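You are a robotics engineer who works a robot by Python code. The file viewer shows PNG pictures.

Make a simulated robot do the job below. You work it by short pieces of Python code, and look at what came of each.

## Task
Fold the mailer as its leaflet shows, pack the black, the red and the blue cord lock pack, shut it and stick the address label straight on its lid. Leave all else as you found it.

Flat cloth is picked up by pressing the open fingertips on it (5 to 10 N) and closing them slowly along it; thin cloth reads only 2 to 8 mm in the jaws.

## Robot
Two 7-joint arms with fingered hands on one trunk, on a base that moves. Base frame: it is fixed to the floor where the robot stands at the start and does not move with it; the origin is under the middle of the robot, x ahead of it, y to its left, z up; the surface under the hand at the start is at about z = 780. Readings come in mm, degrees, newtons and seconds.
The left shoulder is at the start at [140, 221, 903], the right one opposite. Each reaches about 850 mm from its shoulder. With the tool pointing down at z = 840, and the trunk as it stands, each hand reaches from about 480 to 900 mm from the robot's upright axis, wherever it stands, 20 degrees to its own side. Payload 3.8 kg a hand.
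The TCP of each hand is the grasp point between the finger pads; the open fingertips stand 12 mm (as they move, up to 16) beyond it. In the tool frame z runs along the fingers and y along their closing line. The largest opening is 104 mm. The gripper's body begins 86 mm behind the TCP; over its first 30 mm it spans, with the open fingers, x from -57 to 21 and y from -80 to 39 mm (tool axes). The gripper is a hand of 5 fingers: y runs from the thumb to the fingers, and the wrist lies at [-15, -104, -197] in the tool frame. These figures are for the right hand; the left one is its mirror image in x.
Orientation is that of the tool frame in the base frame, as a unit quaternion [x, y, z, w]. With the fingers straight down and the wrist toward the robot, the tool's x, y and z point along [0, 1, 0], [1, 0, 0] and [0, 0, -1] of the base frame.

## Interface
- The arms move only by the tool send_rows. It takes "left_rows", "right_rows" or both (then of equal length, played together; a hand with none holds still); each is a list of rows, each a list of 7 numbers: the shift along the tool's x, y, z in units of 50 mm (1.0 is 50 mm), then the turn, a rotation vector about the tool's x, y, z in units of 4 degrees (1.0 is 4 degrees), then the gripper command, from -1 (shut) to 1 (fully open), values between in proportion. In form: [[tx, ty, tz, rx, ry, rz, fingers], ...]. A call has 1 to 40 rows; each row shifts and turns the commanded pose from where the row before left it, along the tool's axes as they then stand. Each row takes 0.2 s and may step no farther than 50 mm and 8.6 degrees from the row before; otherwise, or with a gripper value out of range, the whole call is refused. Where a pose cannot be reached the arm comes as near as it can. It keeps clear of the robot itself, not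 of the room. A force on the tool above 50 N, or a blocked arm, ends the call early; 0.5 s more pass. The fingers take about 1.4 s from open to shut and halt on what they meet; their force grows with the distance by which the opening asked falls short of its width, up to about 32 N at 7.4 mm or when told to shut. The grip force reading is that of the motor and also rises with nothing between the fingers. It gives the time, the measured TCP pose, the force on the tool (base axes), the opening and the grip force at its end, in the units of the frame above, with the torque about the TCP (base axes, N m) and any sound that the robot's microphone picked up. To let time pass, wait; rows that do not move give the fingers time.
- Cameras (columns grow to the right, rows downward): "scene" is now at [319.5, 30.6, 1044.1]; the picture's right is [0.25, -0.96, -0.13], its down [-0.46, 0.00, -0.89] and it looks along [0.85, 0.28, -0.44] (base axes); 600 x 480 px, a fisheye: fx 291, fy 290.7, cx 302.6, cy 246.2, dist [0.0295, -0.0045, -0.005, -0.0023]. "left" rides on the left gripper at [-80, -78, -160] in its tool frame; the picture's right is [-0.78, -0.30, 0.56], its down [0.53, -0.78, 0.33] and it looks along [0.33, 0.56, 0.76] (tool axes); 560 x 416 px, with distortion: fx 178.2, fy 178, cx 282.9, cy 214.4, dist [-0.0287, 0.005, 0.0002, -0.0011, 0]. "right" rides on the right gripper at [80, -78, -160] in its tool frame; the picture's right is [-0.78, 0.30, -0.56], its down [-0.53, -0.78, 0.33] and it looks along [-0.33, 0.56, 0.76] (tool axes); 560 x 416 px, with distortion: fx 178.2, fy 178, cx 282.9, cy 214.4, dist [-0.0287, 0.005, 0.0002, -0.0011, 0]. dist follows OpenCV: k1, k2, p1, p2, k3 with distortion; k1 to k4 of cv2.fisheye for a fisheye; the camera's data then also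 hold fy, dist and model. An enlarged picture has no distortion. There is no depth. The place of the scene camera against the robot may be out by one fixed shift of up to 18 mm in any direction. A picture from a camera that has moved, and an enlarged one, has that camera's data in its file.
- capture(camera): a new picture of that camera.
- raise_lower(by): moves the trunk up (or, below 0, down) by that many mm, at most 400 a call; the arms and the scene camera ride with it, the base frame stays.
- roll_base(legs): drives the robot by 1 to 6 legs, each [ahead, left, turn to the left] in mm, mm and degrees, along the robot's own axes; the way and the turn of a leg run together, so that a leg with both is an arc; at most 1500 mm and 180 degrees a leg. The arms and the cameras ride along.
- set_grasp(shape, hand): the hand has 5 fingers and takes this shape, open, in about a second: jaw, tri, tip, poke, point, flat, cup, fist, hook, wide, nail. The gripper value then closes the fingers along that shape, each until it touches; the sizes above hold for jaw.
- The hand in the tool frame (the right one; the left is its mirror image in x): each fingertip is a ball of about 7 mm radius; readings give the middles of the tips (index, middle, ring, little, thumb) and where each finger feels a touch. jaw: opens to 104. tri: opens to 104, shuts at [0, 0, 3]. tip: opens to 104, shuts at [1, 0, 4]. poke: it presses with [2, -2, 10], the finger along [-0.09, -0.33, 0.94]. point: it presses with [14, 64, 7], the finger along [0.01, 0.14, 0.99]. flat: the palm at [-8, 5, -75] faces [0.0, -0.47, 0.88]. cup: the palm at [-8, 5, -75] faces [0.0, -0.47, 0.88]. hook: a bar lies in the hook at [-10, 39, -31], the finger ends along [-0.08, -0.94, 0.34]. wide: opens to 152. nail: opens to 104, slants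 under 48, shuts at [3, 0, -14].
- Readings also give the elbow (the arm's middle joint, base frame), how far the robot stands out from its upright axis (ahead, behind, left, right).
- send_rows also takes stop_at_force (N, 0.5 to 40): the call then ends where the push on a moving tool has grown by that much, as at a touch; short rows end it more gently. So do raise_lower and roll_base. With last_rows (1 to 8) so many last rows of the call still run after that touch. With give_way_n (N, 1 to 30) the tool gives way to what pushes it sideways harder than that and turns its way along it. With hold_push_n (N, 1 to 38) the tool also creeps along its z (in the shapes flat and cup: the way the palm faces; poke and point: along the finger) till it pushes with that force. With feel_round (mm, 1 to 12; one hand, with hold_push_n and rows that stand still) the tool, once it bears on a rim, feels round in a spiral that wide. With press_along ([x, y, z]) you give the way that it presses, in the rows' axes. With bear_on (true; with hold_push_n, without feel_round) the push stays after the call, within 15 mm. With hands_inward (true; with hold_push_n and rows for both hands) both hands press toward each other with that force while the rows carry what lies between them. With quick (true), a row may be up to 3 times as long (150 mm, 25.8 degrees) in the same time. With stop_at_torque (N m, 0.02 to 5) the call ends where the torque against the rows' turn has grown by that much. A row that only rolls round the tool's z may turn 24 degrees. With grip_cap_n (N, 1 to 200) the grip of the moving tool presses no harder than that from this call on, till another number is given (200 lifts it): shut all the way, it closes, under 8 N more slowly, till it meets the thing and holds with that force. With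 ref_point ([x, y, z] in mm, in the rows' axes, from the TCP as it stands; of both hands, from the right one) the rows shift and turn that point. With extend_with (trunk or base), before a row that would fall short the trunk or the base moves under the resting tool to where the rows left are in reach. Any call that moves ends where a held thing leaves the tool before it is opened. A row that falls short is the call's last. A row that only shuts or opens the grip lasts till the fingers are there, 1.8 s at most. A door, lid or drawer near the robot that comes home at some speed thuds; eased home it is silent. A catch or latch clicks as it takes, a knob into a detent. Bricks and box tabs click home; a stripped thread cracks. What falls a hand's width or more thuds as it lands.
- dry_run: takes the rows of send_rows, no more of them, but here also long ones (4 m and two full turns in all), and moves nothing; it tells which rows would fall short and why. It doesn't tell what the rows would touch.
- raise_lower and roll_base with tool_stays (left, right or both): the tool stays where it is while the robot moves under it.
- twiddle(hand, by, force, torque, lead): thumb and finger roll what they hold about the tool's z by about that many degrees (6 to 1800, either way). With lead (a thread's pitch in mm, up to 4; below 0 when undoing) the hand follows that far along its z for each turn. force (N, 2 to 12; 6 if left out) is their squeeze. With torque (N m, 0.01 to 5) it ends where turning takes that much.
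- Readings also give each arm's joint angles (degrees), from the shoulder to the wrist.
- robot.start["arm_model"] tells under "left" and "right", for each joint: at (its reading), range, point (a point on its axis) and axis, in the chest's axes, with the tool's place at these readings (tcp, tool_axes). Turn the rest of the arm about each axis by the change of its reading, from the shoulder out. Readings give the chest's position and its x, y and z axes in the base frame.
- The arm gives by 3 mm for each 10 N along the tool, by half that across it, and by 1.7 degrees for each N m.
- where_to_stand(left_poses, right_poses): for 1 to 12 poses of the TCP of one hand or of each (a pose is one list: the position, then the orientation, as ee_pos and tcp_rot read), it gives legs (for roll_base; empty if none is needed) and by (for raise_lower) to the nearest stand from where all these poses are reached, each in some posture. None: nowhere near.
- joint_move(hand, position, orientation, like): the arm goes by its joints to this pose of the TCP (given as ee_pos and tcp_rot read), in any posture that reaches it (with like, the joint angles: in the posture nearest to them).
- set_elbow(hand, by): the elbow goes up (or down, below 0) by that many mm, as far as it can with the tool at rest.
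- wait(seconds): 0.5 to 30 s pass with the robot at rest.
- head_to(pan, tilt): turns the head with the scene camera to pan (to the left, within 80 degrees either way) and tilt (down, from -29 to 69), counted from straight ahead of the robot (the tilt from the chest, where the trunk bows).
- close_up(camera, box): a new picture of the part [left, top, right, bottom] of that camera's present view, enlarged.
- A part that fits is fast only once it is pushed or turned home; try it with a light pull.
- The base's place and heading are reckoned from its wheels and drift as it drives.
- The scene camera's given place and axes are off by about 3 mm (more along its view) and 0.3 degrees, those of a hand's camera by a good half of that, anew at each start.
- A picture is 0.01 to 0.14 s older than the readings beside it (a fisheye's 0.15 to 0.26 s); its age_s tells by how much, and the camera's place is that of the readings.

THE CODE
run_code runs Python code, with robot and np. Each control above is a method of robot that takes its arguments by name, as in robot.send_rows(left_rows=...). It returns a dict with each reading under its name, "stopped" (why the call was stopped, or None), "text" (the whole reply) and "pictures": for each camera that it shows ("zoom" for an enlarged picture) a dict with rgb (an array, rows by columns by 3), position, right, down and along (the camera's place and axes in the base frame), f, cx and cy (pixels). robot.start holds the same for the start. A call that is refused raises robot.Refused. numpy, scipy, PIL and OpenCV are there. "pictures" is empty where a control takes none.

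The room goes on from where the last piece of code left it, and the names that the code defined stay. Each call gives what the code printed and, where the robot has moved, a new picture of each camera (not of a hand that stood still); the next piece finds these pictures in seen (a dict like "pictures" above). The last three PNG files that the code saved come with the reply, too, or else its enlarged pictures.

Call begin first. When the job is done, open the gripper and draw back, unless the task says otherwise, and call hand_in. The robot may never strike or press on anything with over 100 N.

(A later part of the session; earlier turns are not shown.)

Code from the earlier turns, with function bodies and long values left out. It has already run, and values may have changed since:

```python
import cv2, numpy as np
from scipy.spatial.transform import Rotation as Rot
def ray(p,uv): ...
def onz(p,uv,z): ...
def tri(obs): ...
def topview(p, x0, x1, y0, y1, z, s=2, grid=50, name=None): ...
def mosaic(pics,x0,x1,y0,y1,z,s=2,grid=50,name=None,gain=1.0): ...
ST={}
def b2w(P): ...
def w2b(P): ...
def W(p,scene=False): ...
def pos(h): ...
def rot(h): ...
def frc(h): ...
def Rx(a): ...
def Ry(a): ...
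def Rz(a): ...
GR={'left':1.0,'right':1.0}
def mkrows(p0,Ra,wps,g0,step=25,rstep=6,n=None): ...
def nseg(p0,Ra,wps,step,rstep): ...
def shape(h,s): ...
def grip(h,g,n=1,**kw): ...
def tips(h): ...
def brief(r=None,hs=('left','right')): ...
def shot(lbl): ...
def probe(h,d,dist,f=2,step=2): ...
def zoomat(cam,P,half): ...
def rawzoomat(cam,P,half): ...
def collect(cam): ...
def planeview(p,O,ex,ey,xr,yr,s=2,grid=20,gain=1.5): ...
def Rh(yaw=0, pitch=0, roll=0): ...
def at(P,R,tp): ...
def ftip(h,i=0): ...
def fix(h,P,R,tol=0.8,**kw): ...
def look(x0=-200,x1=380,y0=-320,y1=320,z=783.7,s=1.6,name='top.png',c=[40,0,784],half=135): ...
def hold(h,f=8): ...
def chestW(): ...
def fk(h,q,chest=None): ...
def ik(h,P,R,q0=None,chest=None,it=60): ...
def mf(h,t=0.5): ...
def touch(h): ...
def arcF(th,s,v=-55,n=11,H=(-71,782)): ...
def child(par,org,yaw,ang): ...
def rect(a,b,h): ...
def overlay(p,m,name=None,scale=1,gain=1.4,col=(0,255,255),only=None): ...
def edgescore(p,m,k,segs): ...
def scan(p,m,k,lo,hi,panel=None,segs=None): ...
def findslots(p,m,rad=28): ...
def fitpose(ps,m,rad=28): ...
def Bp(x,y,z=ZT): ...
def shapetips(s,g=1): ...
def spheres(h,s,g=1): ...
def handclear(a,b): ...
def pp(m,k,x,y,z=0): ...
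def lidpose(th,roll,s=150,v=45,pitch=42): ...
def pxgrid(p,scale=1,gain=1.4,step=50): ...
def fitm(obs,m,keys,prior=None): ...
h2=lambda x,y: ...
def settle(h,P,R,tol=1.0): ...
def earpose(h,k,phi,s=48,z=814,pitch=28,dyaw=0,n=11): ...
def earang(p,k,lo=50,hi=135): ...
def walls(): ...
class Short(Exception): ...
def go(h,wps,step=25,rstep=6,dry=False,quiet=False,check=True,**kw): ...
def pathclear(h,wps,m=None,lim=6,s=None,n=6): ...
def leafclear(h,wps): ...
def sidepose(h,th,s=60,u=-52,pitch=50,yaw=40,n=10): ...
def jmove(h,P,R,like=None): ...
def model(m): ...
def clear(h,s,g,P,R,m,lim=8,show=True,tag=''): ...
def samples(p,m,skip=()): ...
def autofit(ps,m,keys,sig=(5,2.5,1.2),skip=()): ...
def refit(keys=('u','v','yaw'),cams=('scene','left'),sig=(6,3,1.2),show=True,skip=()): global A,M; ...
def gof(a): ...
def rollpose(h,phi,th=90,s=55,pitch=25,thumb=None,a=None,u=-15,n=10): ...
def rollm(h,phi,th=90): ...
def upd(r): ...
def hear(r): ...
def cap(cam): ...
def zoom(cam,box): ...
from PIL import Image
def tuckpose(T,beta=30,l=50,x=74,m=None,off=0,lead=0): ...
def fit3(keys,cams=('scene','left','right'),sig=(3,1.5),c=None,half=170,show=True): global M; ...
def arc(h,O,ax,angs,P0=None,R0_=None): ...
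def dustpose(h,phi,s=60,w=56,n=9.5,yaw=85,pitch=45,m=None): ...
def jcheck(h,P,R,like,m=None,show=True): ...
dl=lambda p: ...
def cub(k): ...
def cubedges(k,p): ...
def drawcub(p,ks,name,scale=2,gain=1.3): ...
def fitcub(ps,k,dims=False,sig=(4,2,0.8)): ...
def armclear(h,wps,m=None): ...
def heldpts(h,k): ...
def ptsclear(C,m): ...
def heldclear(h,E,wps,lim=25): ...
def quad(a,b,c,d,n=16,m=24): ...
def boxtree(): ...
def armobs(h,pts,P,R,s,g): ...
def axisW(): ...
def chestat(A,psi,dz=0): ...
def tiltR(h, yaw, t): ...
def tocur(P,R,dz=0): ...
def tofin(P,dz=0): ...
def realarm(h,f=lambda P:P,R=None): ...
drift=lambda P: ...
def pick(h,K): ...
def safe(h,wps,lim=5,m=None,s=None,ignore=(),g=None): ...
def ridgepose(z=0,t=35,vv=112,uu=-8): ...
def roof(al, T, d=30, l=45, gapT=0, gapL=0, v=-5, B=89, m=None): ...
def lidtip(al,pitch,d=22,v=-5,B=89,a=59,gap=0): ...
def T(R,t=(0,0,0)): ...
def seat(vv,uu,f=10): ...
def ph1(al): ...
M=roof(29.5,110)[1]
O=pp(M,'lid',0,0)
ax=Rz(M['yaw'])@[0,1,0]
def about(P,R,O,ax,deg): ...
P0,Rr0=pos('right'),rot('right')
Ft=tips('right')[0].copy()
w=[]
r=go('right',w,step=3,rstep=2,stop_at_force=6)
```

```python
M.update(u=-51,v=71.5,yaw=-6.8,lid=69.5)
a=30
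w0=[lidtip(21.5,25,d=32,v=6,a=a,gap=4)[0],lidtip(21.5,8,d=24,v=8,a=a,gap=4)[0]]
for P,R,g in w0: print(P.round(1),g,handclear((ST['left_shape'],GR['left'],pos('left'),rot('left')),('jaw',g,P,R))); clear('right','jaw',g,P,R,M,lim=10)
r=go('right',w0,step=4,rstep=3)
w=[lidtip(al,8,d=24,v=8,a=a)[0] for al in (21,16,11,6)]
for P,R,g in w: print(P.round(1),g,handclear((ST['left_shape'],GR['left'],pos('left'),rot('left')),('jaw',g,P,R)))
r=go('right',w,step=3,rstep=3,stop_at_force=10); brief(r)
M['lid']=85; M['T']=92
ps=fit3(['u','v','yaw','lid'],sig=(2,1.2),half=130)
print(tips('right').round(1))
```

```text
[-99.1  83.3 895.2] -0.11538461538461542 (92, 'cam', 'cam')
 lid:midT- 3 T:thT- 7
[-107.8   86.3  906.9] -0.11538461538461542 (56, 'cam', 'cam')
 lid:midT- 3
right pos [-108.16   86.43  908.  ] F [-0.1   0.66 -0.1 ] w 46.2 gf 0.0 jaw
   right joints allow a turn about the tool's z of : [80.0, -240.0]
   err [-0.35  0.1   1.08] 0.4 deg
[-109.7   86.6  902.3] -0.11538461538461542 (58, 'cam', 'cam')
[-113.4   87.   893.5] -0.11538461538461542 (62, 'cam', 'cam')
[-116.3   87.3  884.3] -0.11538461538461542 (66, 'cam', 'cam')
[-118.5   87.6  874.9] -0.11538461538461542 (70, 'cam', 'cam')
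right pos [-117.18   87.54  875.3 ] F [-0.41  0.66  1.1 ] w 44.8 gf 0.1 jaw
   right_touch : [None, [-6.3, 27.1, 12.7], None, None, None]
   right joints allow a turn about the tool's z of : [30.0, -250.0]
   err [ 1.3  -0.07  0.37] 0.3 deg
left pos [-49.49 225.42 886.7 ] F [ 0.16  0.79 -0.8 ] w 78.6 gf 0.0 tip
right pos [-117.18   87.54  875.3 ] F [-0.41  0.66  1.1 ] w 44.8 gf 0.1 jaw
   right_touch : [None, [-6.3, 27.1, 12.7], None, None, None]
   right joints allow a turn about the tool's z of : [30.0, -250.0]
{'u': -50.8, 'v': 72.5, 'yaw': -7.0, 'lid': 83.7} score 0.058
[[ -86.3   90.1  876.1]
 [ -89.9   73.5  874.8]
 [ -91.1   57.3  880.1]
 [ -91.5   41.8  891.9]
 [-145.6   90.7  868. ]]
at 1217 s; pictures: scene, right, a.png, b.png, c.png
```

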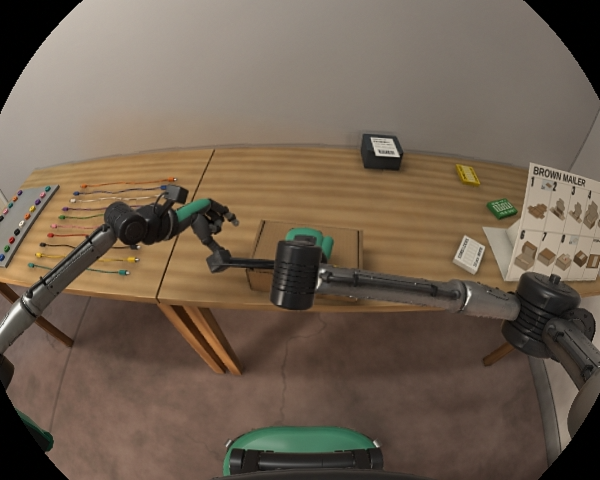

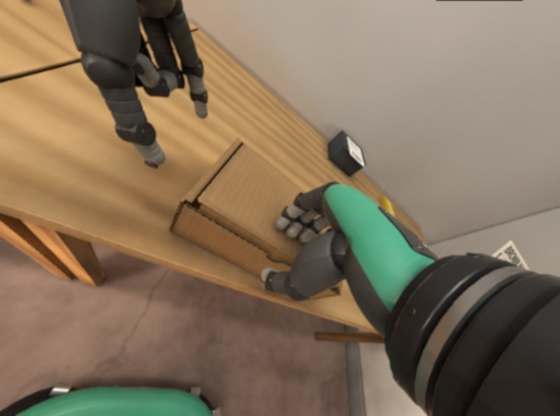

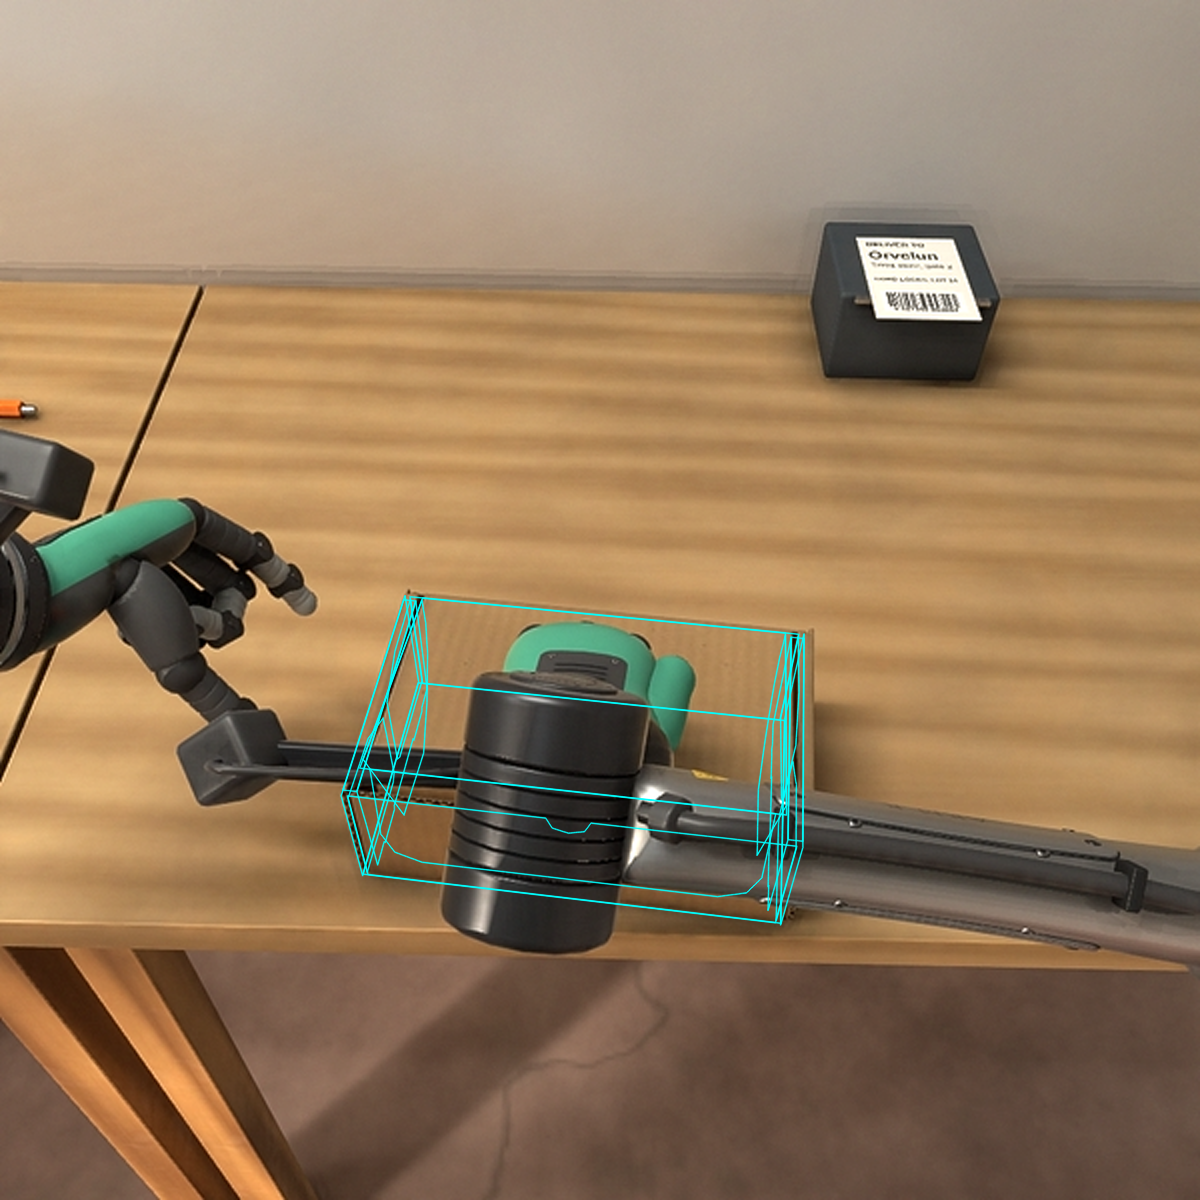

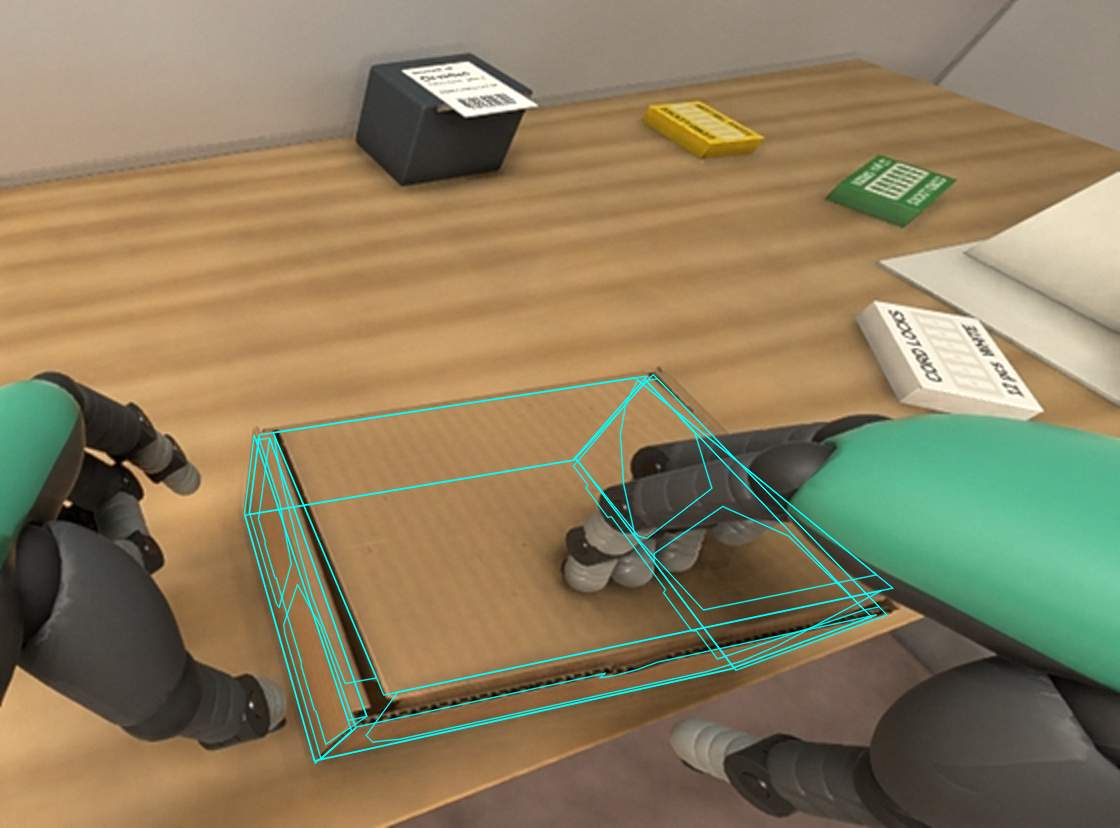

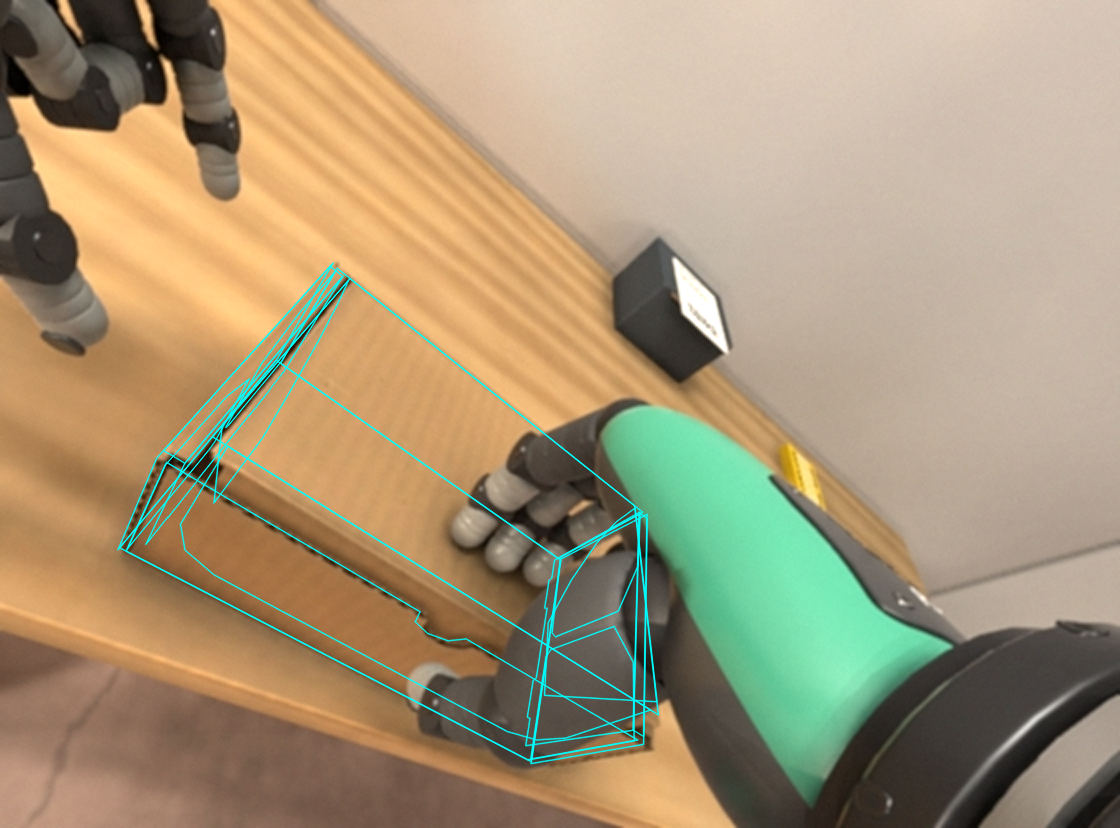

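```python
for i in range(7):
    r=go('right',[(pos('right')+[-0.3,0,-3],None)],step=1.5,quiet=True,stop_at_force=8)
    r2=upd(robot.wait(seconds=0.5))
    print(pos('right').round(1),frc('right').round(1),tips('right')[:3,2].round(1),[t is not None for t in ST['right_touch']] if ST.get('right_touch') else None)
    if r.get('stopped') or frc('right')[2]>7: break
M['lid']=91; M['T']=90
ps=fit3(['u','v','yaw','lid'],sig=(2,1.2),half=130)
```

```text
[-117.2   87.4  872.3] [-0.5  0.3  1.7] [873.1 872.7 877. ] [False, True, False, False, False]
[-118.    85.8  868.8] [ 0.5 -0.1  0.7] [869.5 869.1 873.5] [False, True, False, False, False]
[-121.4   87.1  866.1] [0.9 0.1 1.5] [866.9 866.8 870.8] [False, True, False, False, False]
[-117.7   87.3  863.2] [0.3 0.8 1.1] [864.6 863.9 867.9] [False, True, False, False, False]
[-120.6   86.4  863. ] [-0.1  1.4  5.3] [863.5 862.9 867.8] [False, True, False, False, False]
[-118.6   87.   860.5] [0.  0.  9.2] [861.2 860.6 865.5] [True, True, False, False, False]
{'u': -52.6, 'v': 72.8, 'yaw': -7.0, 'lid': 92.0} score 0.072
at 1226 s; pictures: scene, right, a.png, b.png, c.png
```

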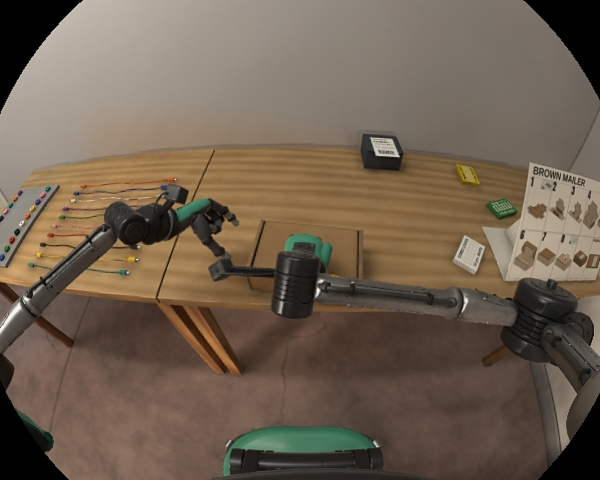

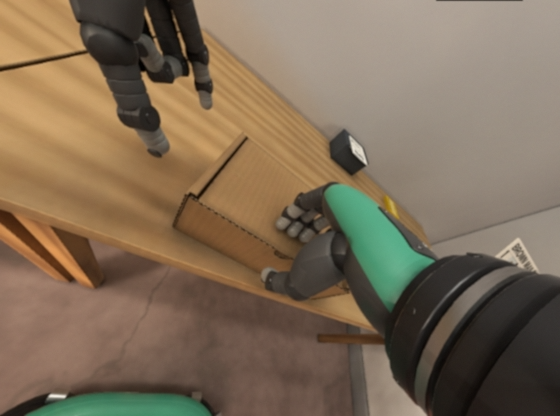

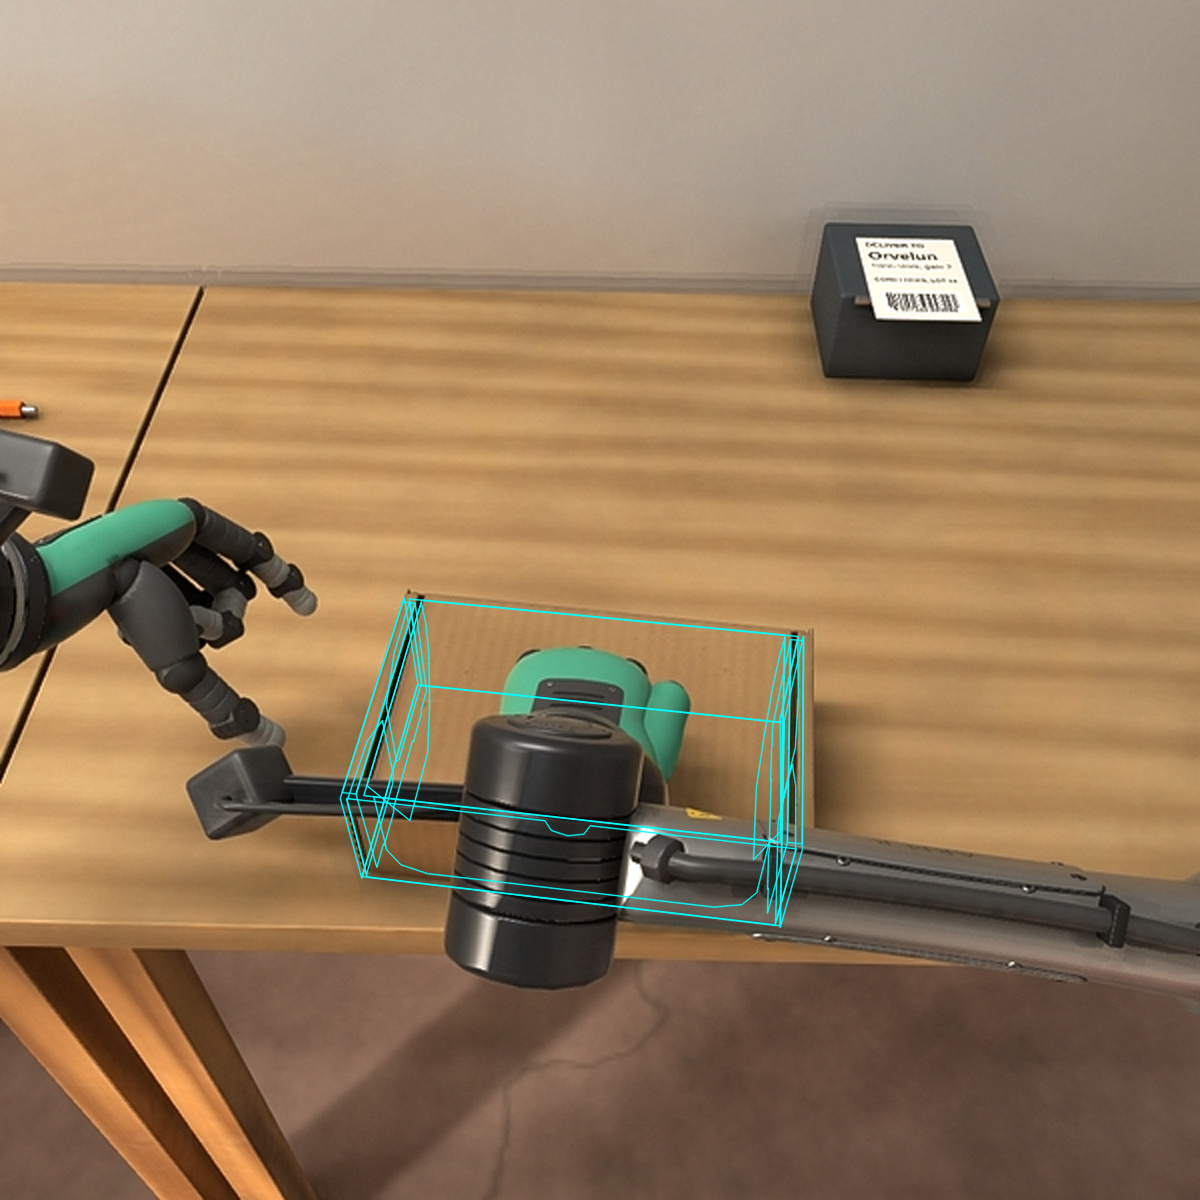

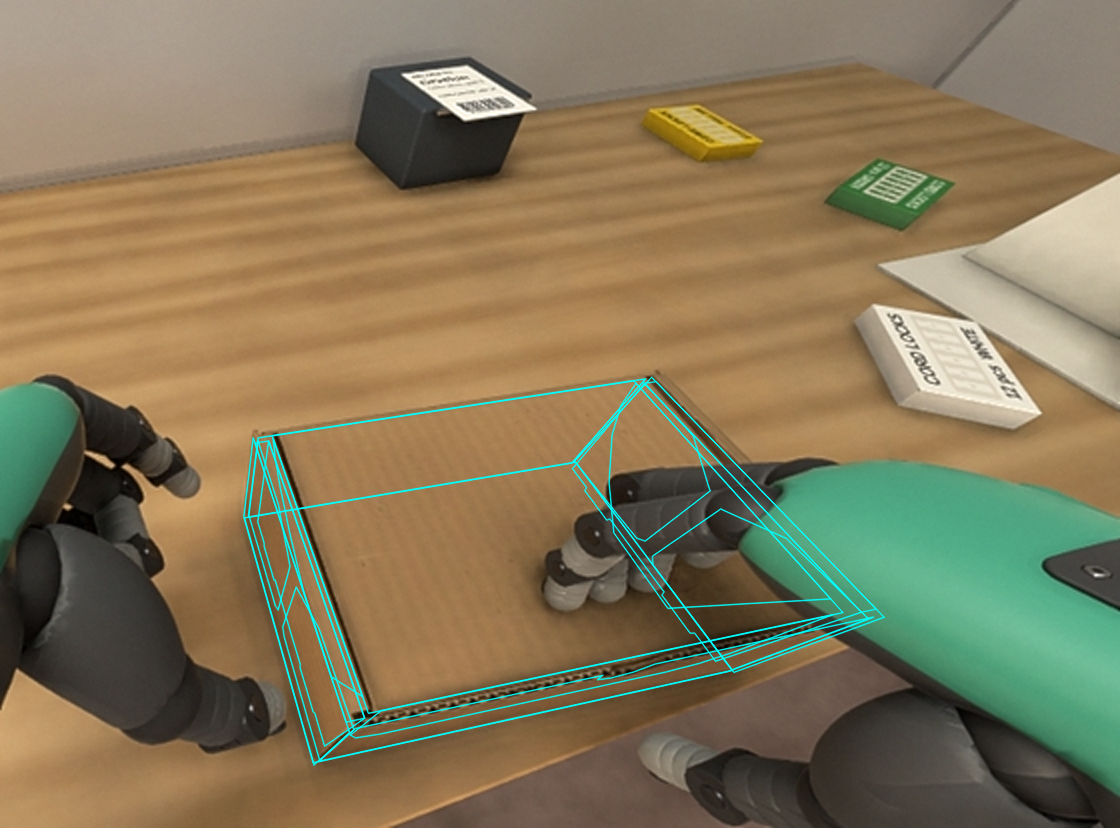

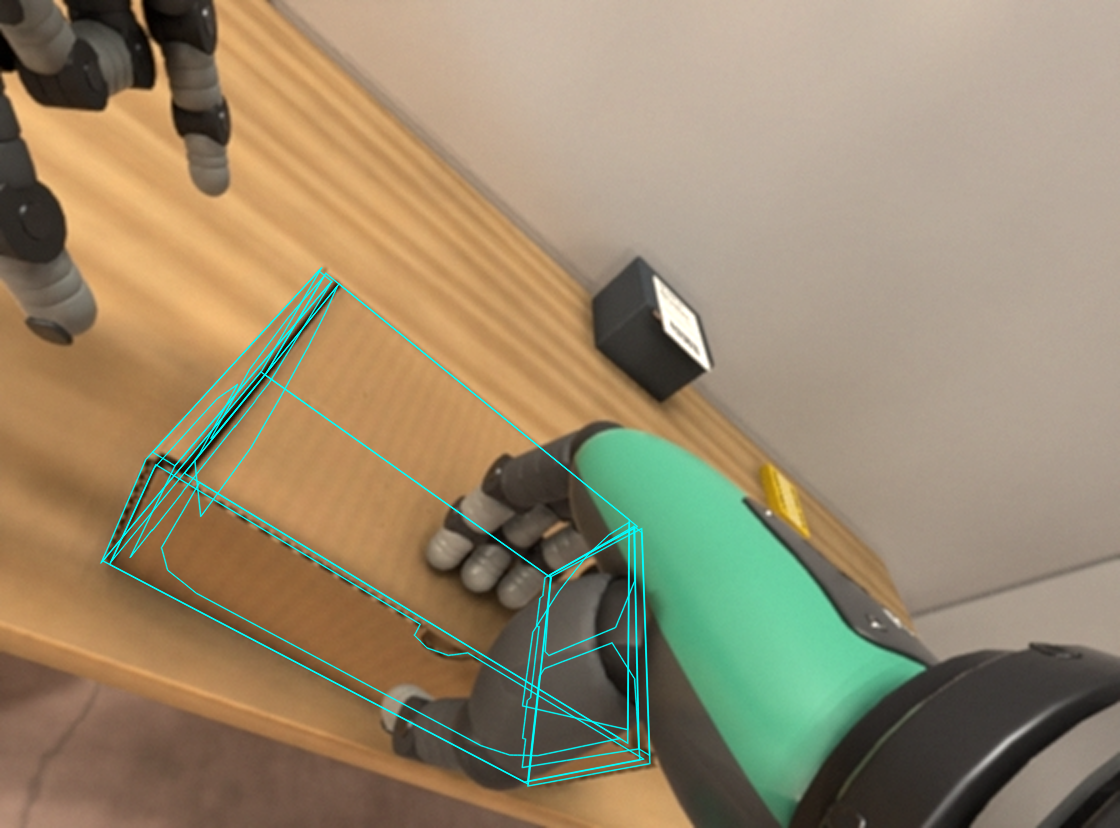

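```python
r=upd(robot.wait(seconds=20)); brief(r,('right',))
p=pos('right')
go('right',[(p+[0,0,12],None)],step=3)
if pos('right')[2]<p[2]+8: go('right',[(p+[0,0,12],None)],step=3)
go('right',[(p+[0,-10,45],None)],step=10)
r=upd(robot.wait(seconds=5))
ps=fit3(['u','v','yaw','lid'],sig=(2,1.2),half=130)
```

```text
right pos [-118.73   87.    860.6 ] F [-1.14 -0.57 10.2 ] w 46.0 gf 0.0 jaw
   left_mean force : [0.02, -0.05, -0.08]
   right_mean force : [-0.56, -1.01, 10.22]
   right_touch : [[10.0, 32.1, 12.3], [-9.4, 29.1, 12.3], None, None, None]
right pos [-118.6    88.33  867.7 ] F [ 0.6  -1.36  0.1 ] w 45.4 gf 0.1 jaw
   right joints allow a turn about the tool's z of : [30.0, -250.0]
   err [ 0.13  1.33 -4.9 ] 0.7 deg
right pos [-119.36   87.    873.3 ] F [-0.06 -0.19  0.3 ] w 45.9 gf 0.0 jaw
   right joints allow a turn about the tool's z of : [30.0, -250.0]
   err [-0.63 -0.    0.7 ] 0.0 deg
right pos [-117.96   77.57  905.  ] F [ 0.03 -0.85 -0.3 ] w 45.9 gf 0.0 jaw
   right joints allow a turn about the tool's z of : [80.0, -250.0]
   err [ 0.76  0.58 -0.6 ] 0.0 deg
{'u': -50.4, 'v': 73.8, 'yaw': -7.0, 'lid': 94.2} score 0.071
at 1254 s; pictures: scene, right, a.png, b.png, c.png
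```

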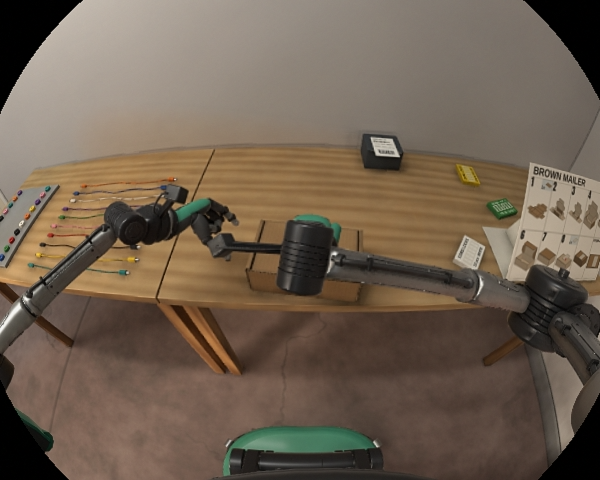

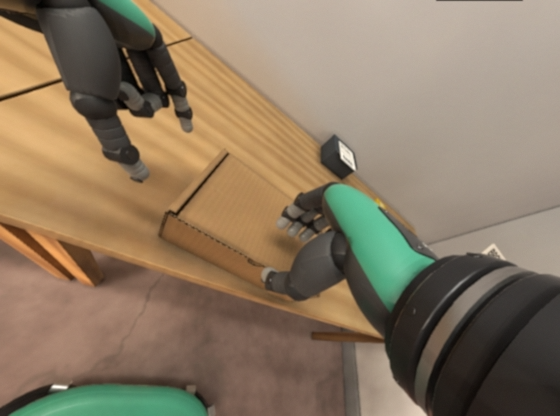

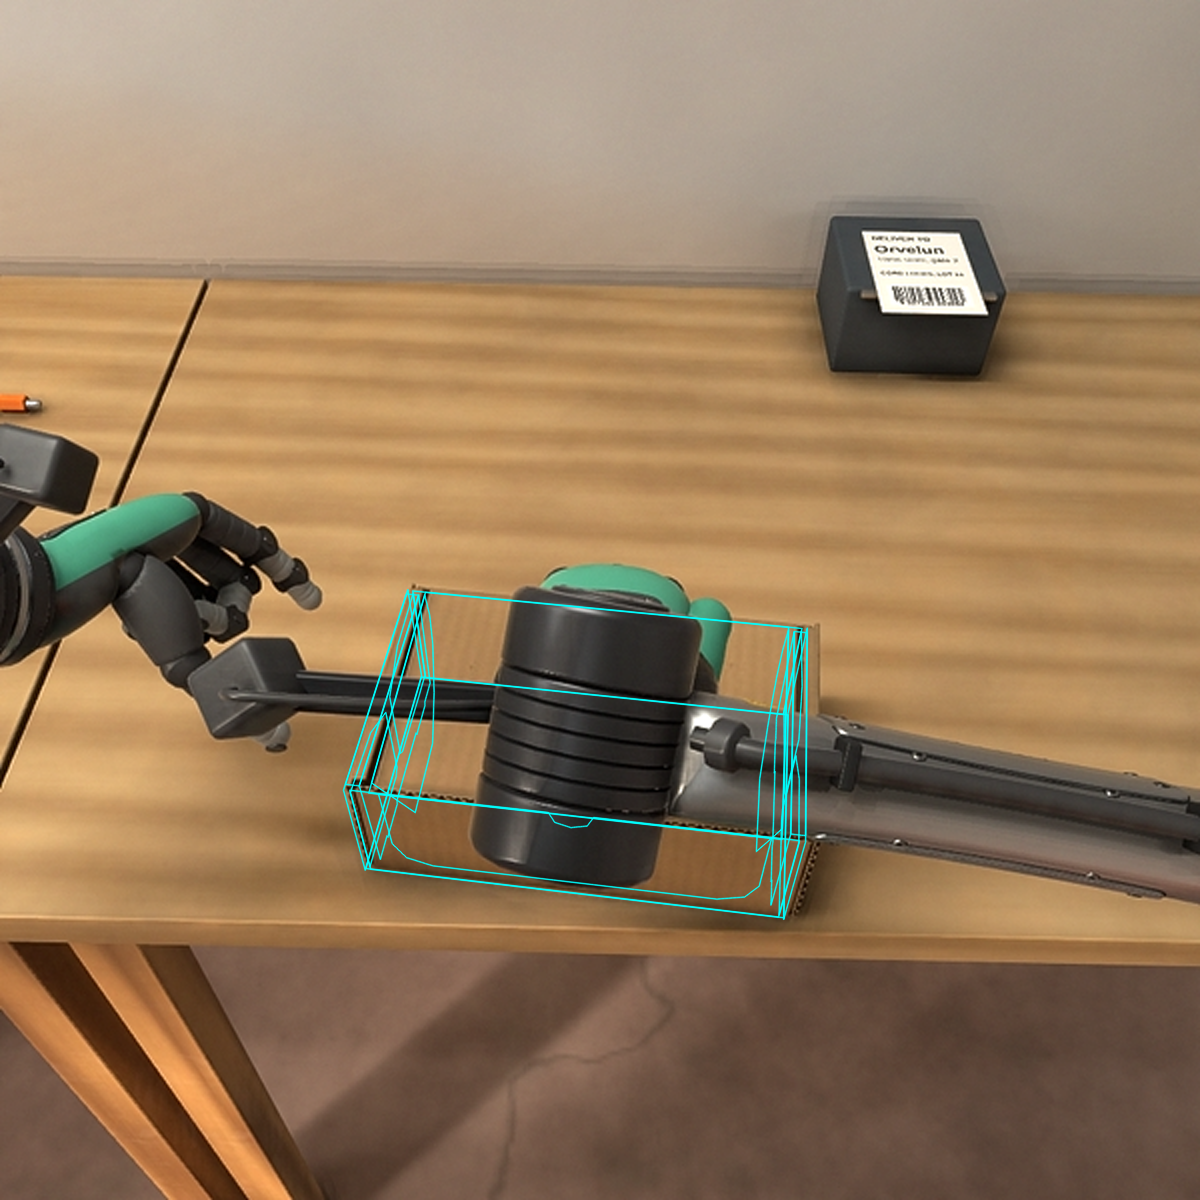

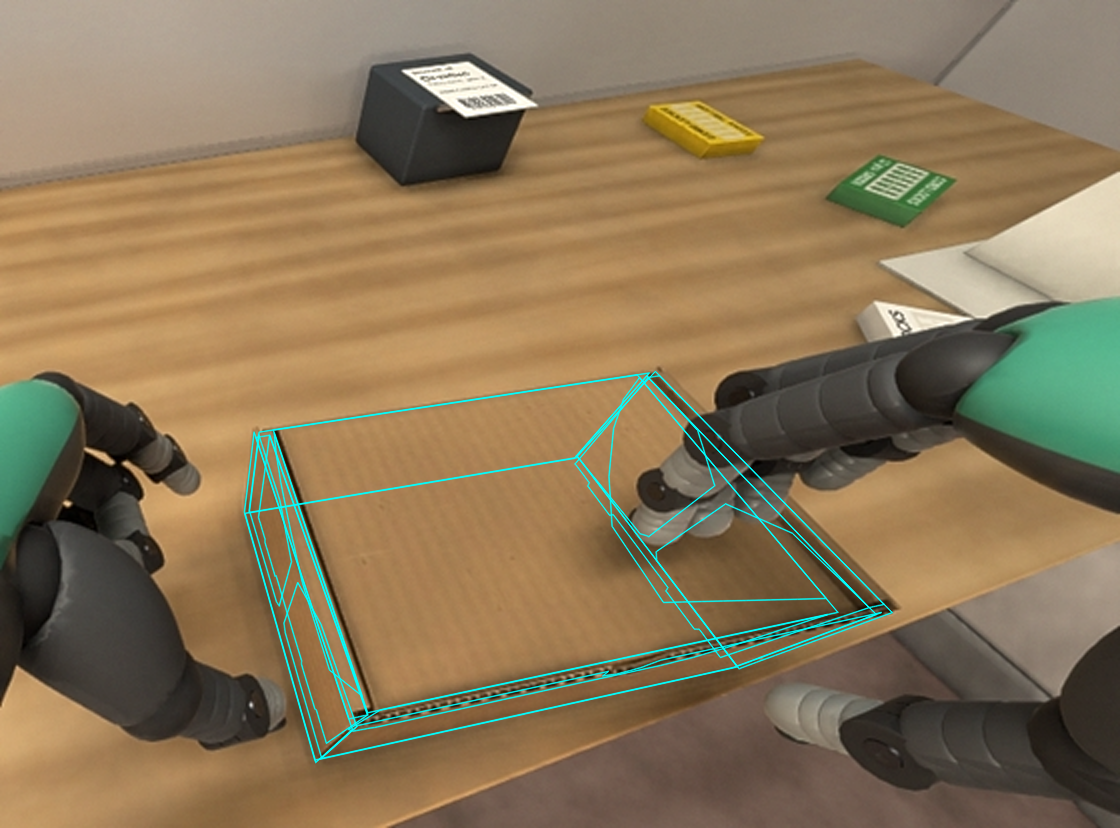

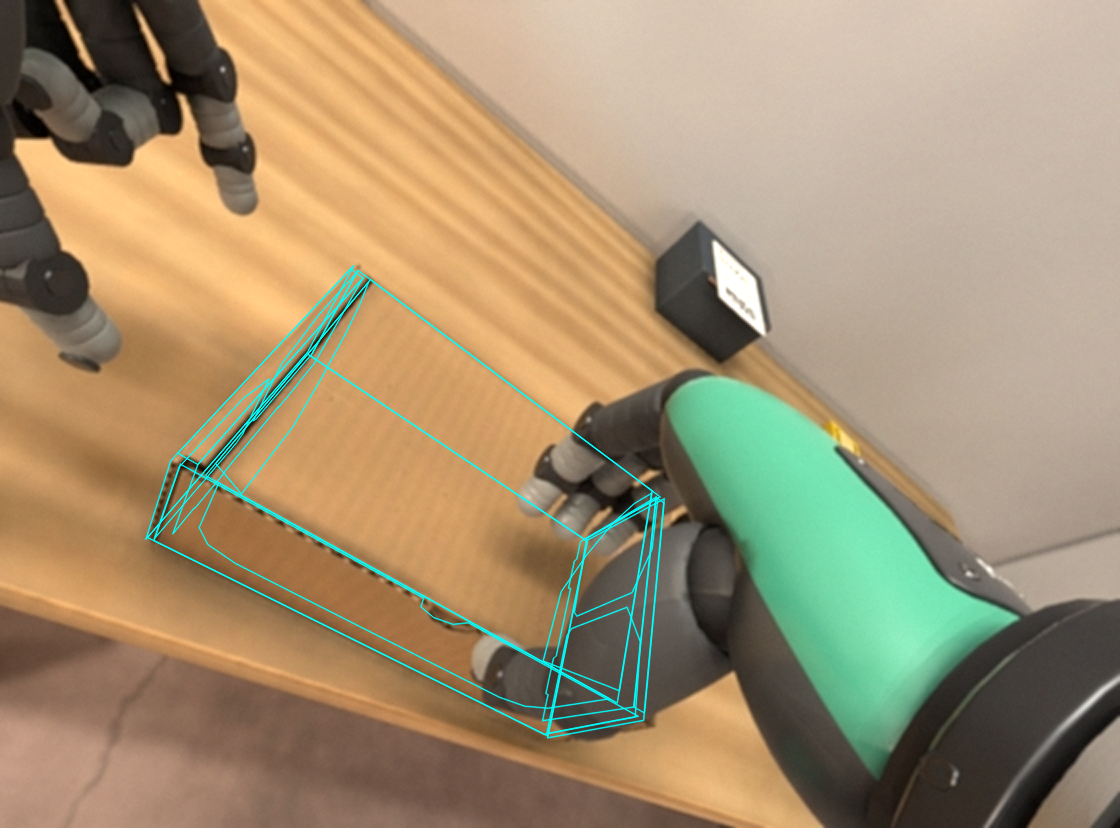

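```python
M.update(u=-50.8,v=71.8,yaw=-7,lid=92,T=88)
go('left',[(pos('left')+[-10,50,70],None)],quiet=True)
w=[(pos('right')+[0,0,50],None),(np.array([-70,-60,975.]),Rh(0,35)),(np.array([-40,-175,975.]),Rh(0,55))]
go('right',w,dry=True)
go('right',w); BT=boxtree(); realarm('right'); realarm('left'); print(axisW())
```

```text
every row is in reach
right pos [ -40.65 -177.89  974.8 ] F [ 0.03 -1.17 -0.3 ] w 45.9 gf 0.0 jaw
   right joints allow a turn about the tool's z of : [130.0, -300.0]
   err [-0.65 -2.89 -0.2 ] 0.2 deg
   [ -41. -178.  975.] elbow [-458. -425. 1130.] {'leaf': 226, 'box': 157, 'disp': 381, 'wall': 478, 'z': 184} [49.0, 75.4, -79.0, 125.5, -45.5, -58.3, 115.1]
   [-59. 274. 958.] elbow [-456.  555. 1101.] {'leaf': 707, 'box': 121, 'disp': 528, 'wall': 466, 'z': 256} [36.2, 67.3, -37.0, 110.7, 76.8, -44.2, 41.5]
(array([-574.9 ,   68.12]), 0.5)
at 1259 s; pictures: scene, right, left
```

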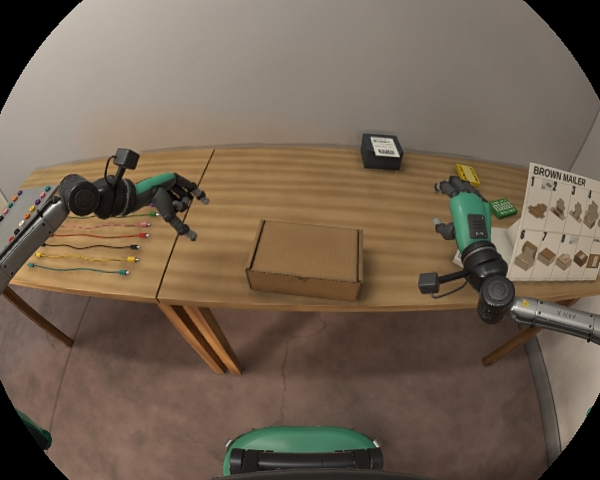

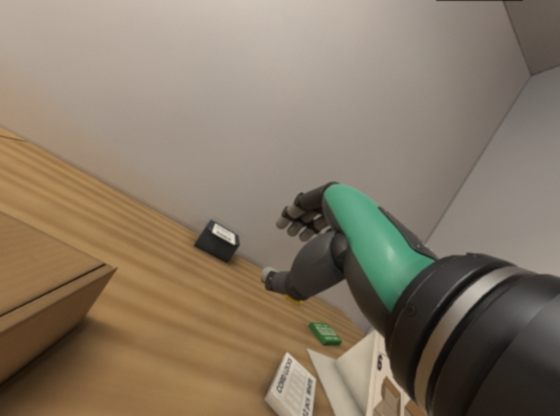

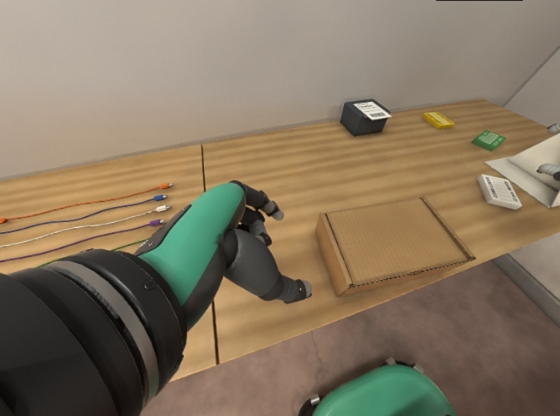

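```python
LC=np.array([385,-178,875.])
Z1=zoomat('scene',LC,32); Z2=zoomat('left',LC,36); Z3=zoomat('right',LC,36)
for z,n in zip((Z1,Z2,Z3),'abc'):
    im=cv2.resize(z['rgb'],None,fx=2,fy=2,interpolation=cv2.INTER_CUBIC); Image.fromarray(im).save(n+'.png'); print(z['rgb'].shape,z['position'])
```

```text
(600, 600, 3) [-427.13   76.13 1318.8 ]
(414, 560, 3) [-136.5   303.79 1134.3 ]
(414, 560, 3) [-216.26  -97.23 1003.8 ]
at 1259 s; pictures: a.png, b.png, c.png
```

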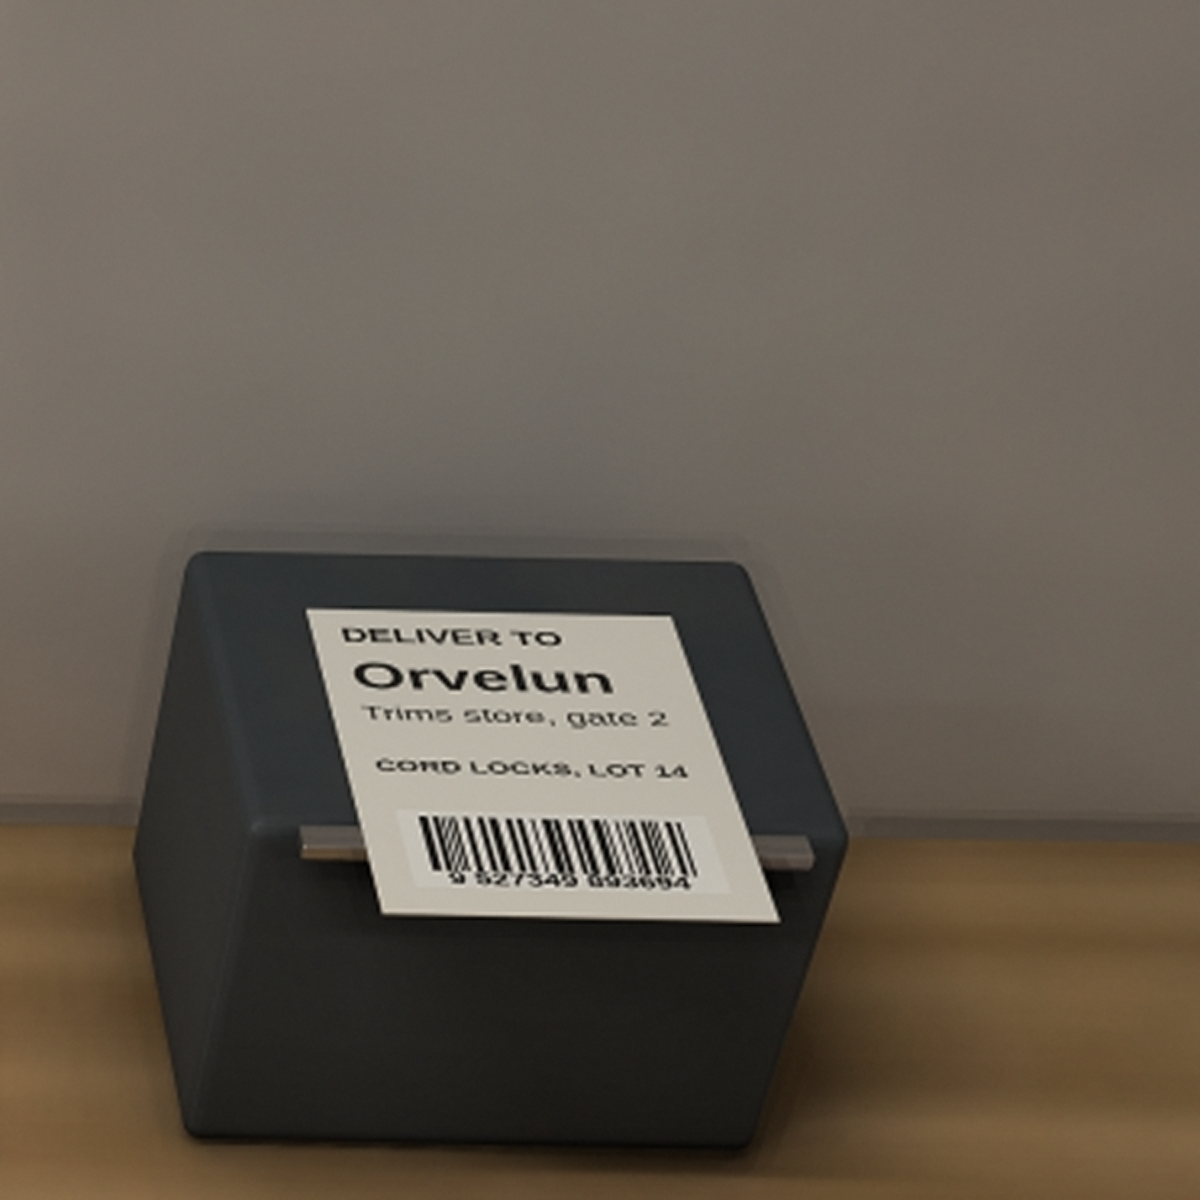

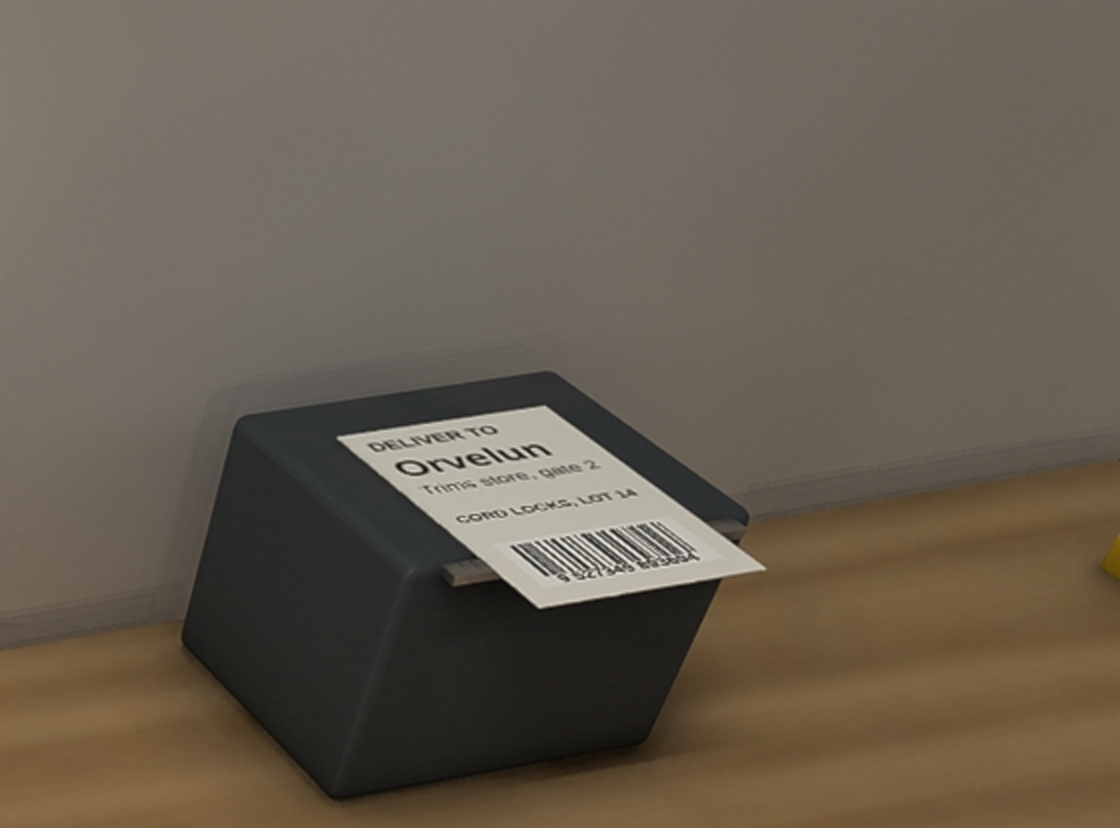

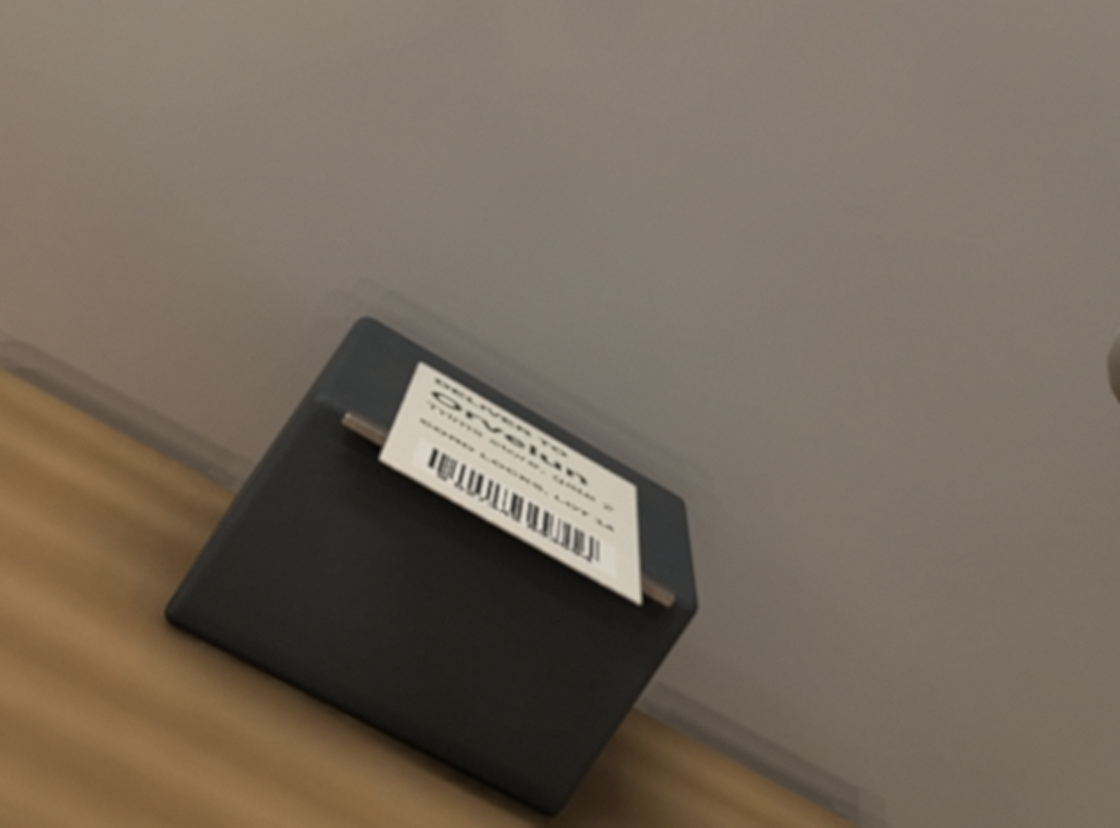

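```python
c1=[(306,609),(672,616),(780,922),(381,913),(302,848),(812,857)]
c2=[(337,436),(545,406),(767,570),(538,608),(452,577),(743,529)]
c3=[(419,362),(636,486),(643,604),(379,461),(343,419),(671,601)]
LP=[]
for a,b,c in zip(c1,c2,c3):
    X,e=tri([(Z1,h2(*a)),(Z2,h2(*b)),(Z3,h2(*c))]); LP.append(X); print(X.round(1),e)
LP=np.array(LP); print([round(np.linalg.norm(LP[i]-LP[(i+1)%4]),1) for i in range(4)])
d=(LP[0]+LP[1]-LP[2]-LP[3]); print('yaw',np.degrees(np.arctan2(d[1],d[0])))
print(robot.start.keys())
```

```text
[ 432.3 -139.9  855.5] [0.5, 0.9, 0.9]
[ 430.5 -215.9  855.6] [0.6, 0.6, 0.5]
[ 316.8 -214.   855.2] [0.9, 0.3, 0.7]
[ 319.5 -138.   854.5] [0.8, 0.7, 0.8]
[ 345.  -126.6  852.9] [0.5, 1.1, 1.2]
[ 342.7 -226.2  853.2] [0.7, 0.9, 0.9]
[np.float64(76.1), np.float64(113.7), np.float64(76.1), np.float64(112.8)]
yaw -0.9773673881192185
dict_keys(['stopped', 'text', 't', 'left_ee_pos', 'left_tcp_rot', 'left_contact_force', 'left_torque', 'left_grip_width', 'left_gripper_force', 'left_shape', 'left_fingertips', 'left_joint angles', 'left_elbow', 'right_ee_pos', 'right_tcp_rot', 'right_contact_force', 'right_torque', 'right_grip_width', 'right_gripper_force', 'right_shape', 'right_fingertips', 'right_joint angles', 'right_elbow', 'trunk travel left (down, up)', 'robot x, y, heading', 'stands out', 'chest position', 'chest axes', 'head pan, tilt', 'pictures', 'arm_model'])
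at 1259 s; pictures: none, as the robot has not moved
```

```python
shape('right','tri')
for g in (0,-0.5,-0.8,-1):
    r=grip('right',g,2,grip_cap_n=10); print(g,ST['right_grip_width'],ST['right_gripper_force'],ST['right_fingertips'])
Zt=zoomat('right',pos('right'),60); Image.fromarray(np.clip(cv2.resize(Zt['rgb'],None,fx=2,fy=2)*1.4,0,255).astype(np.uint8)).save('a.png')
Zt=zoomat('left',pos('right'),50); Image.fromarray(np.clip(cv2.resize(Zt['rgb'],None,fx=2,fy=2)*1.4,0,255).astype(np.uint8)).save('b.png')
```

```text
0 50.9 0.1 [[8.6, 31.4, 3.8], [-9.2, 32.4, 4.4], [-24.5, -6.8, -56.3], [-36.5, -8.4, -61.8], [-0.5, -33.1, 2.9]]
-0.5 24.5 0.0 [[9.2, 20.4, 3.7], [-9.0, 20.1, 3.7], [-24.8, -6.3, -54.8], [-37.2, -7.2, -62.8], [-1.1, -19.9, 3.2]]
-0.8 10.7 0.0 [[7.4, 10.9, 2.5], [-9.2, 10.9, 3.2], [-25.3, -5.7, -56.7], [-36.2, -7.6, -63.2], [1.2, -5.5, 1.1]]
-1 0.0 10.3 [[9.6, 4.0, 3.7], [-8.7, 3.8, 3.6], [-25.2, -7.0, -59.0], [-35.6, -8.3, -64.7], [-0.1, -2.1, 3.0]]
at 1265 s; pictures: scene, right, a.png, b.png
```

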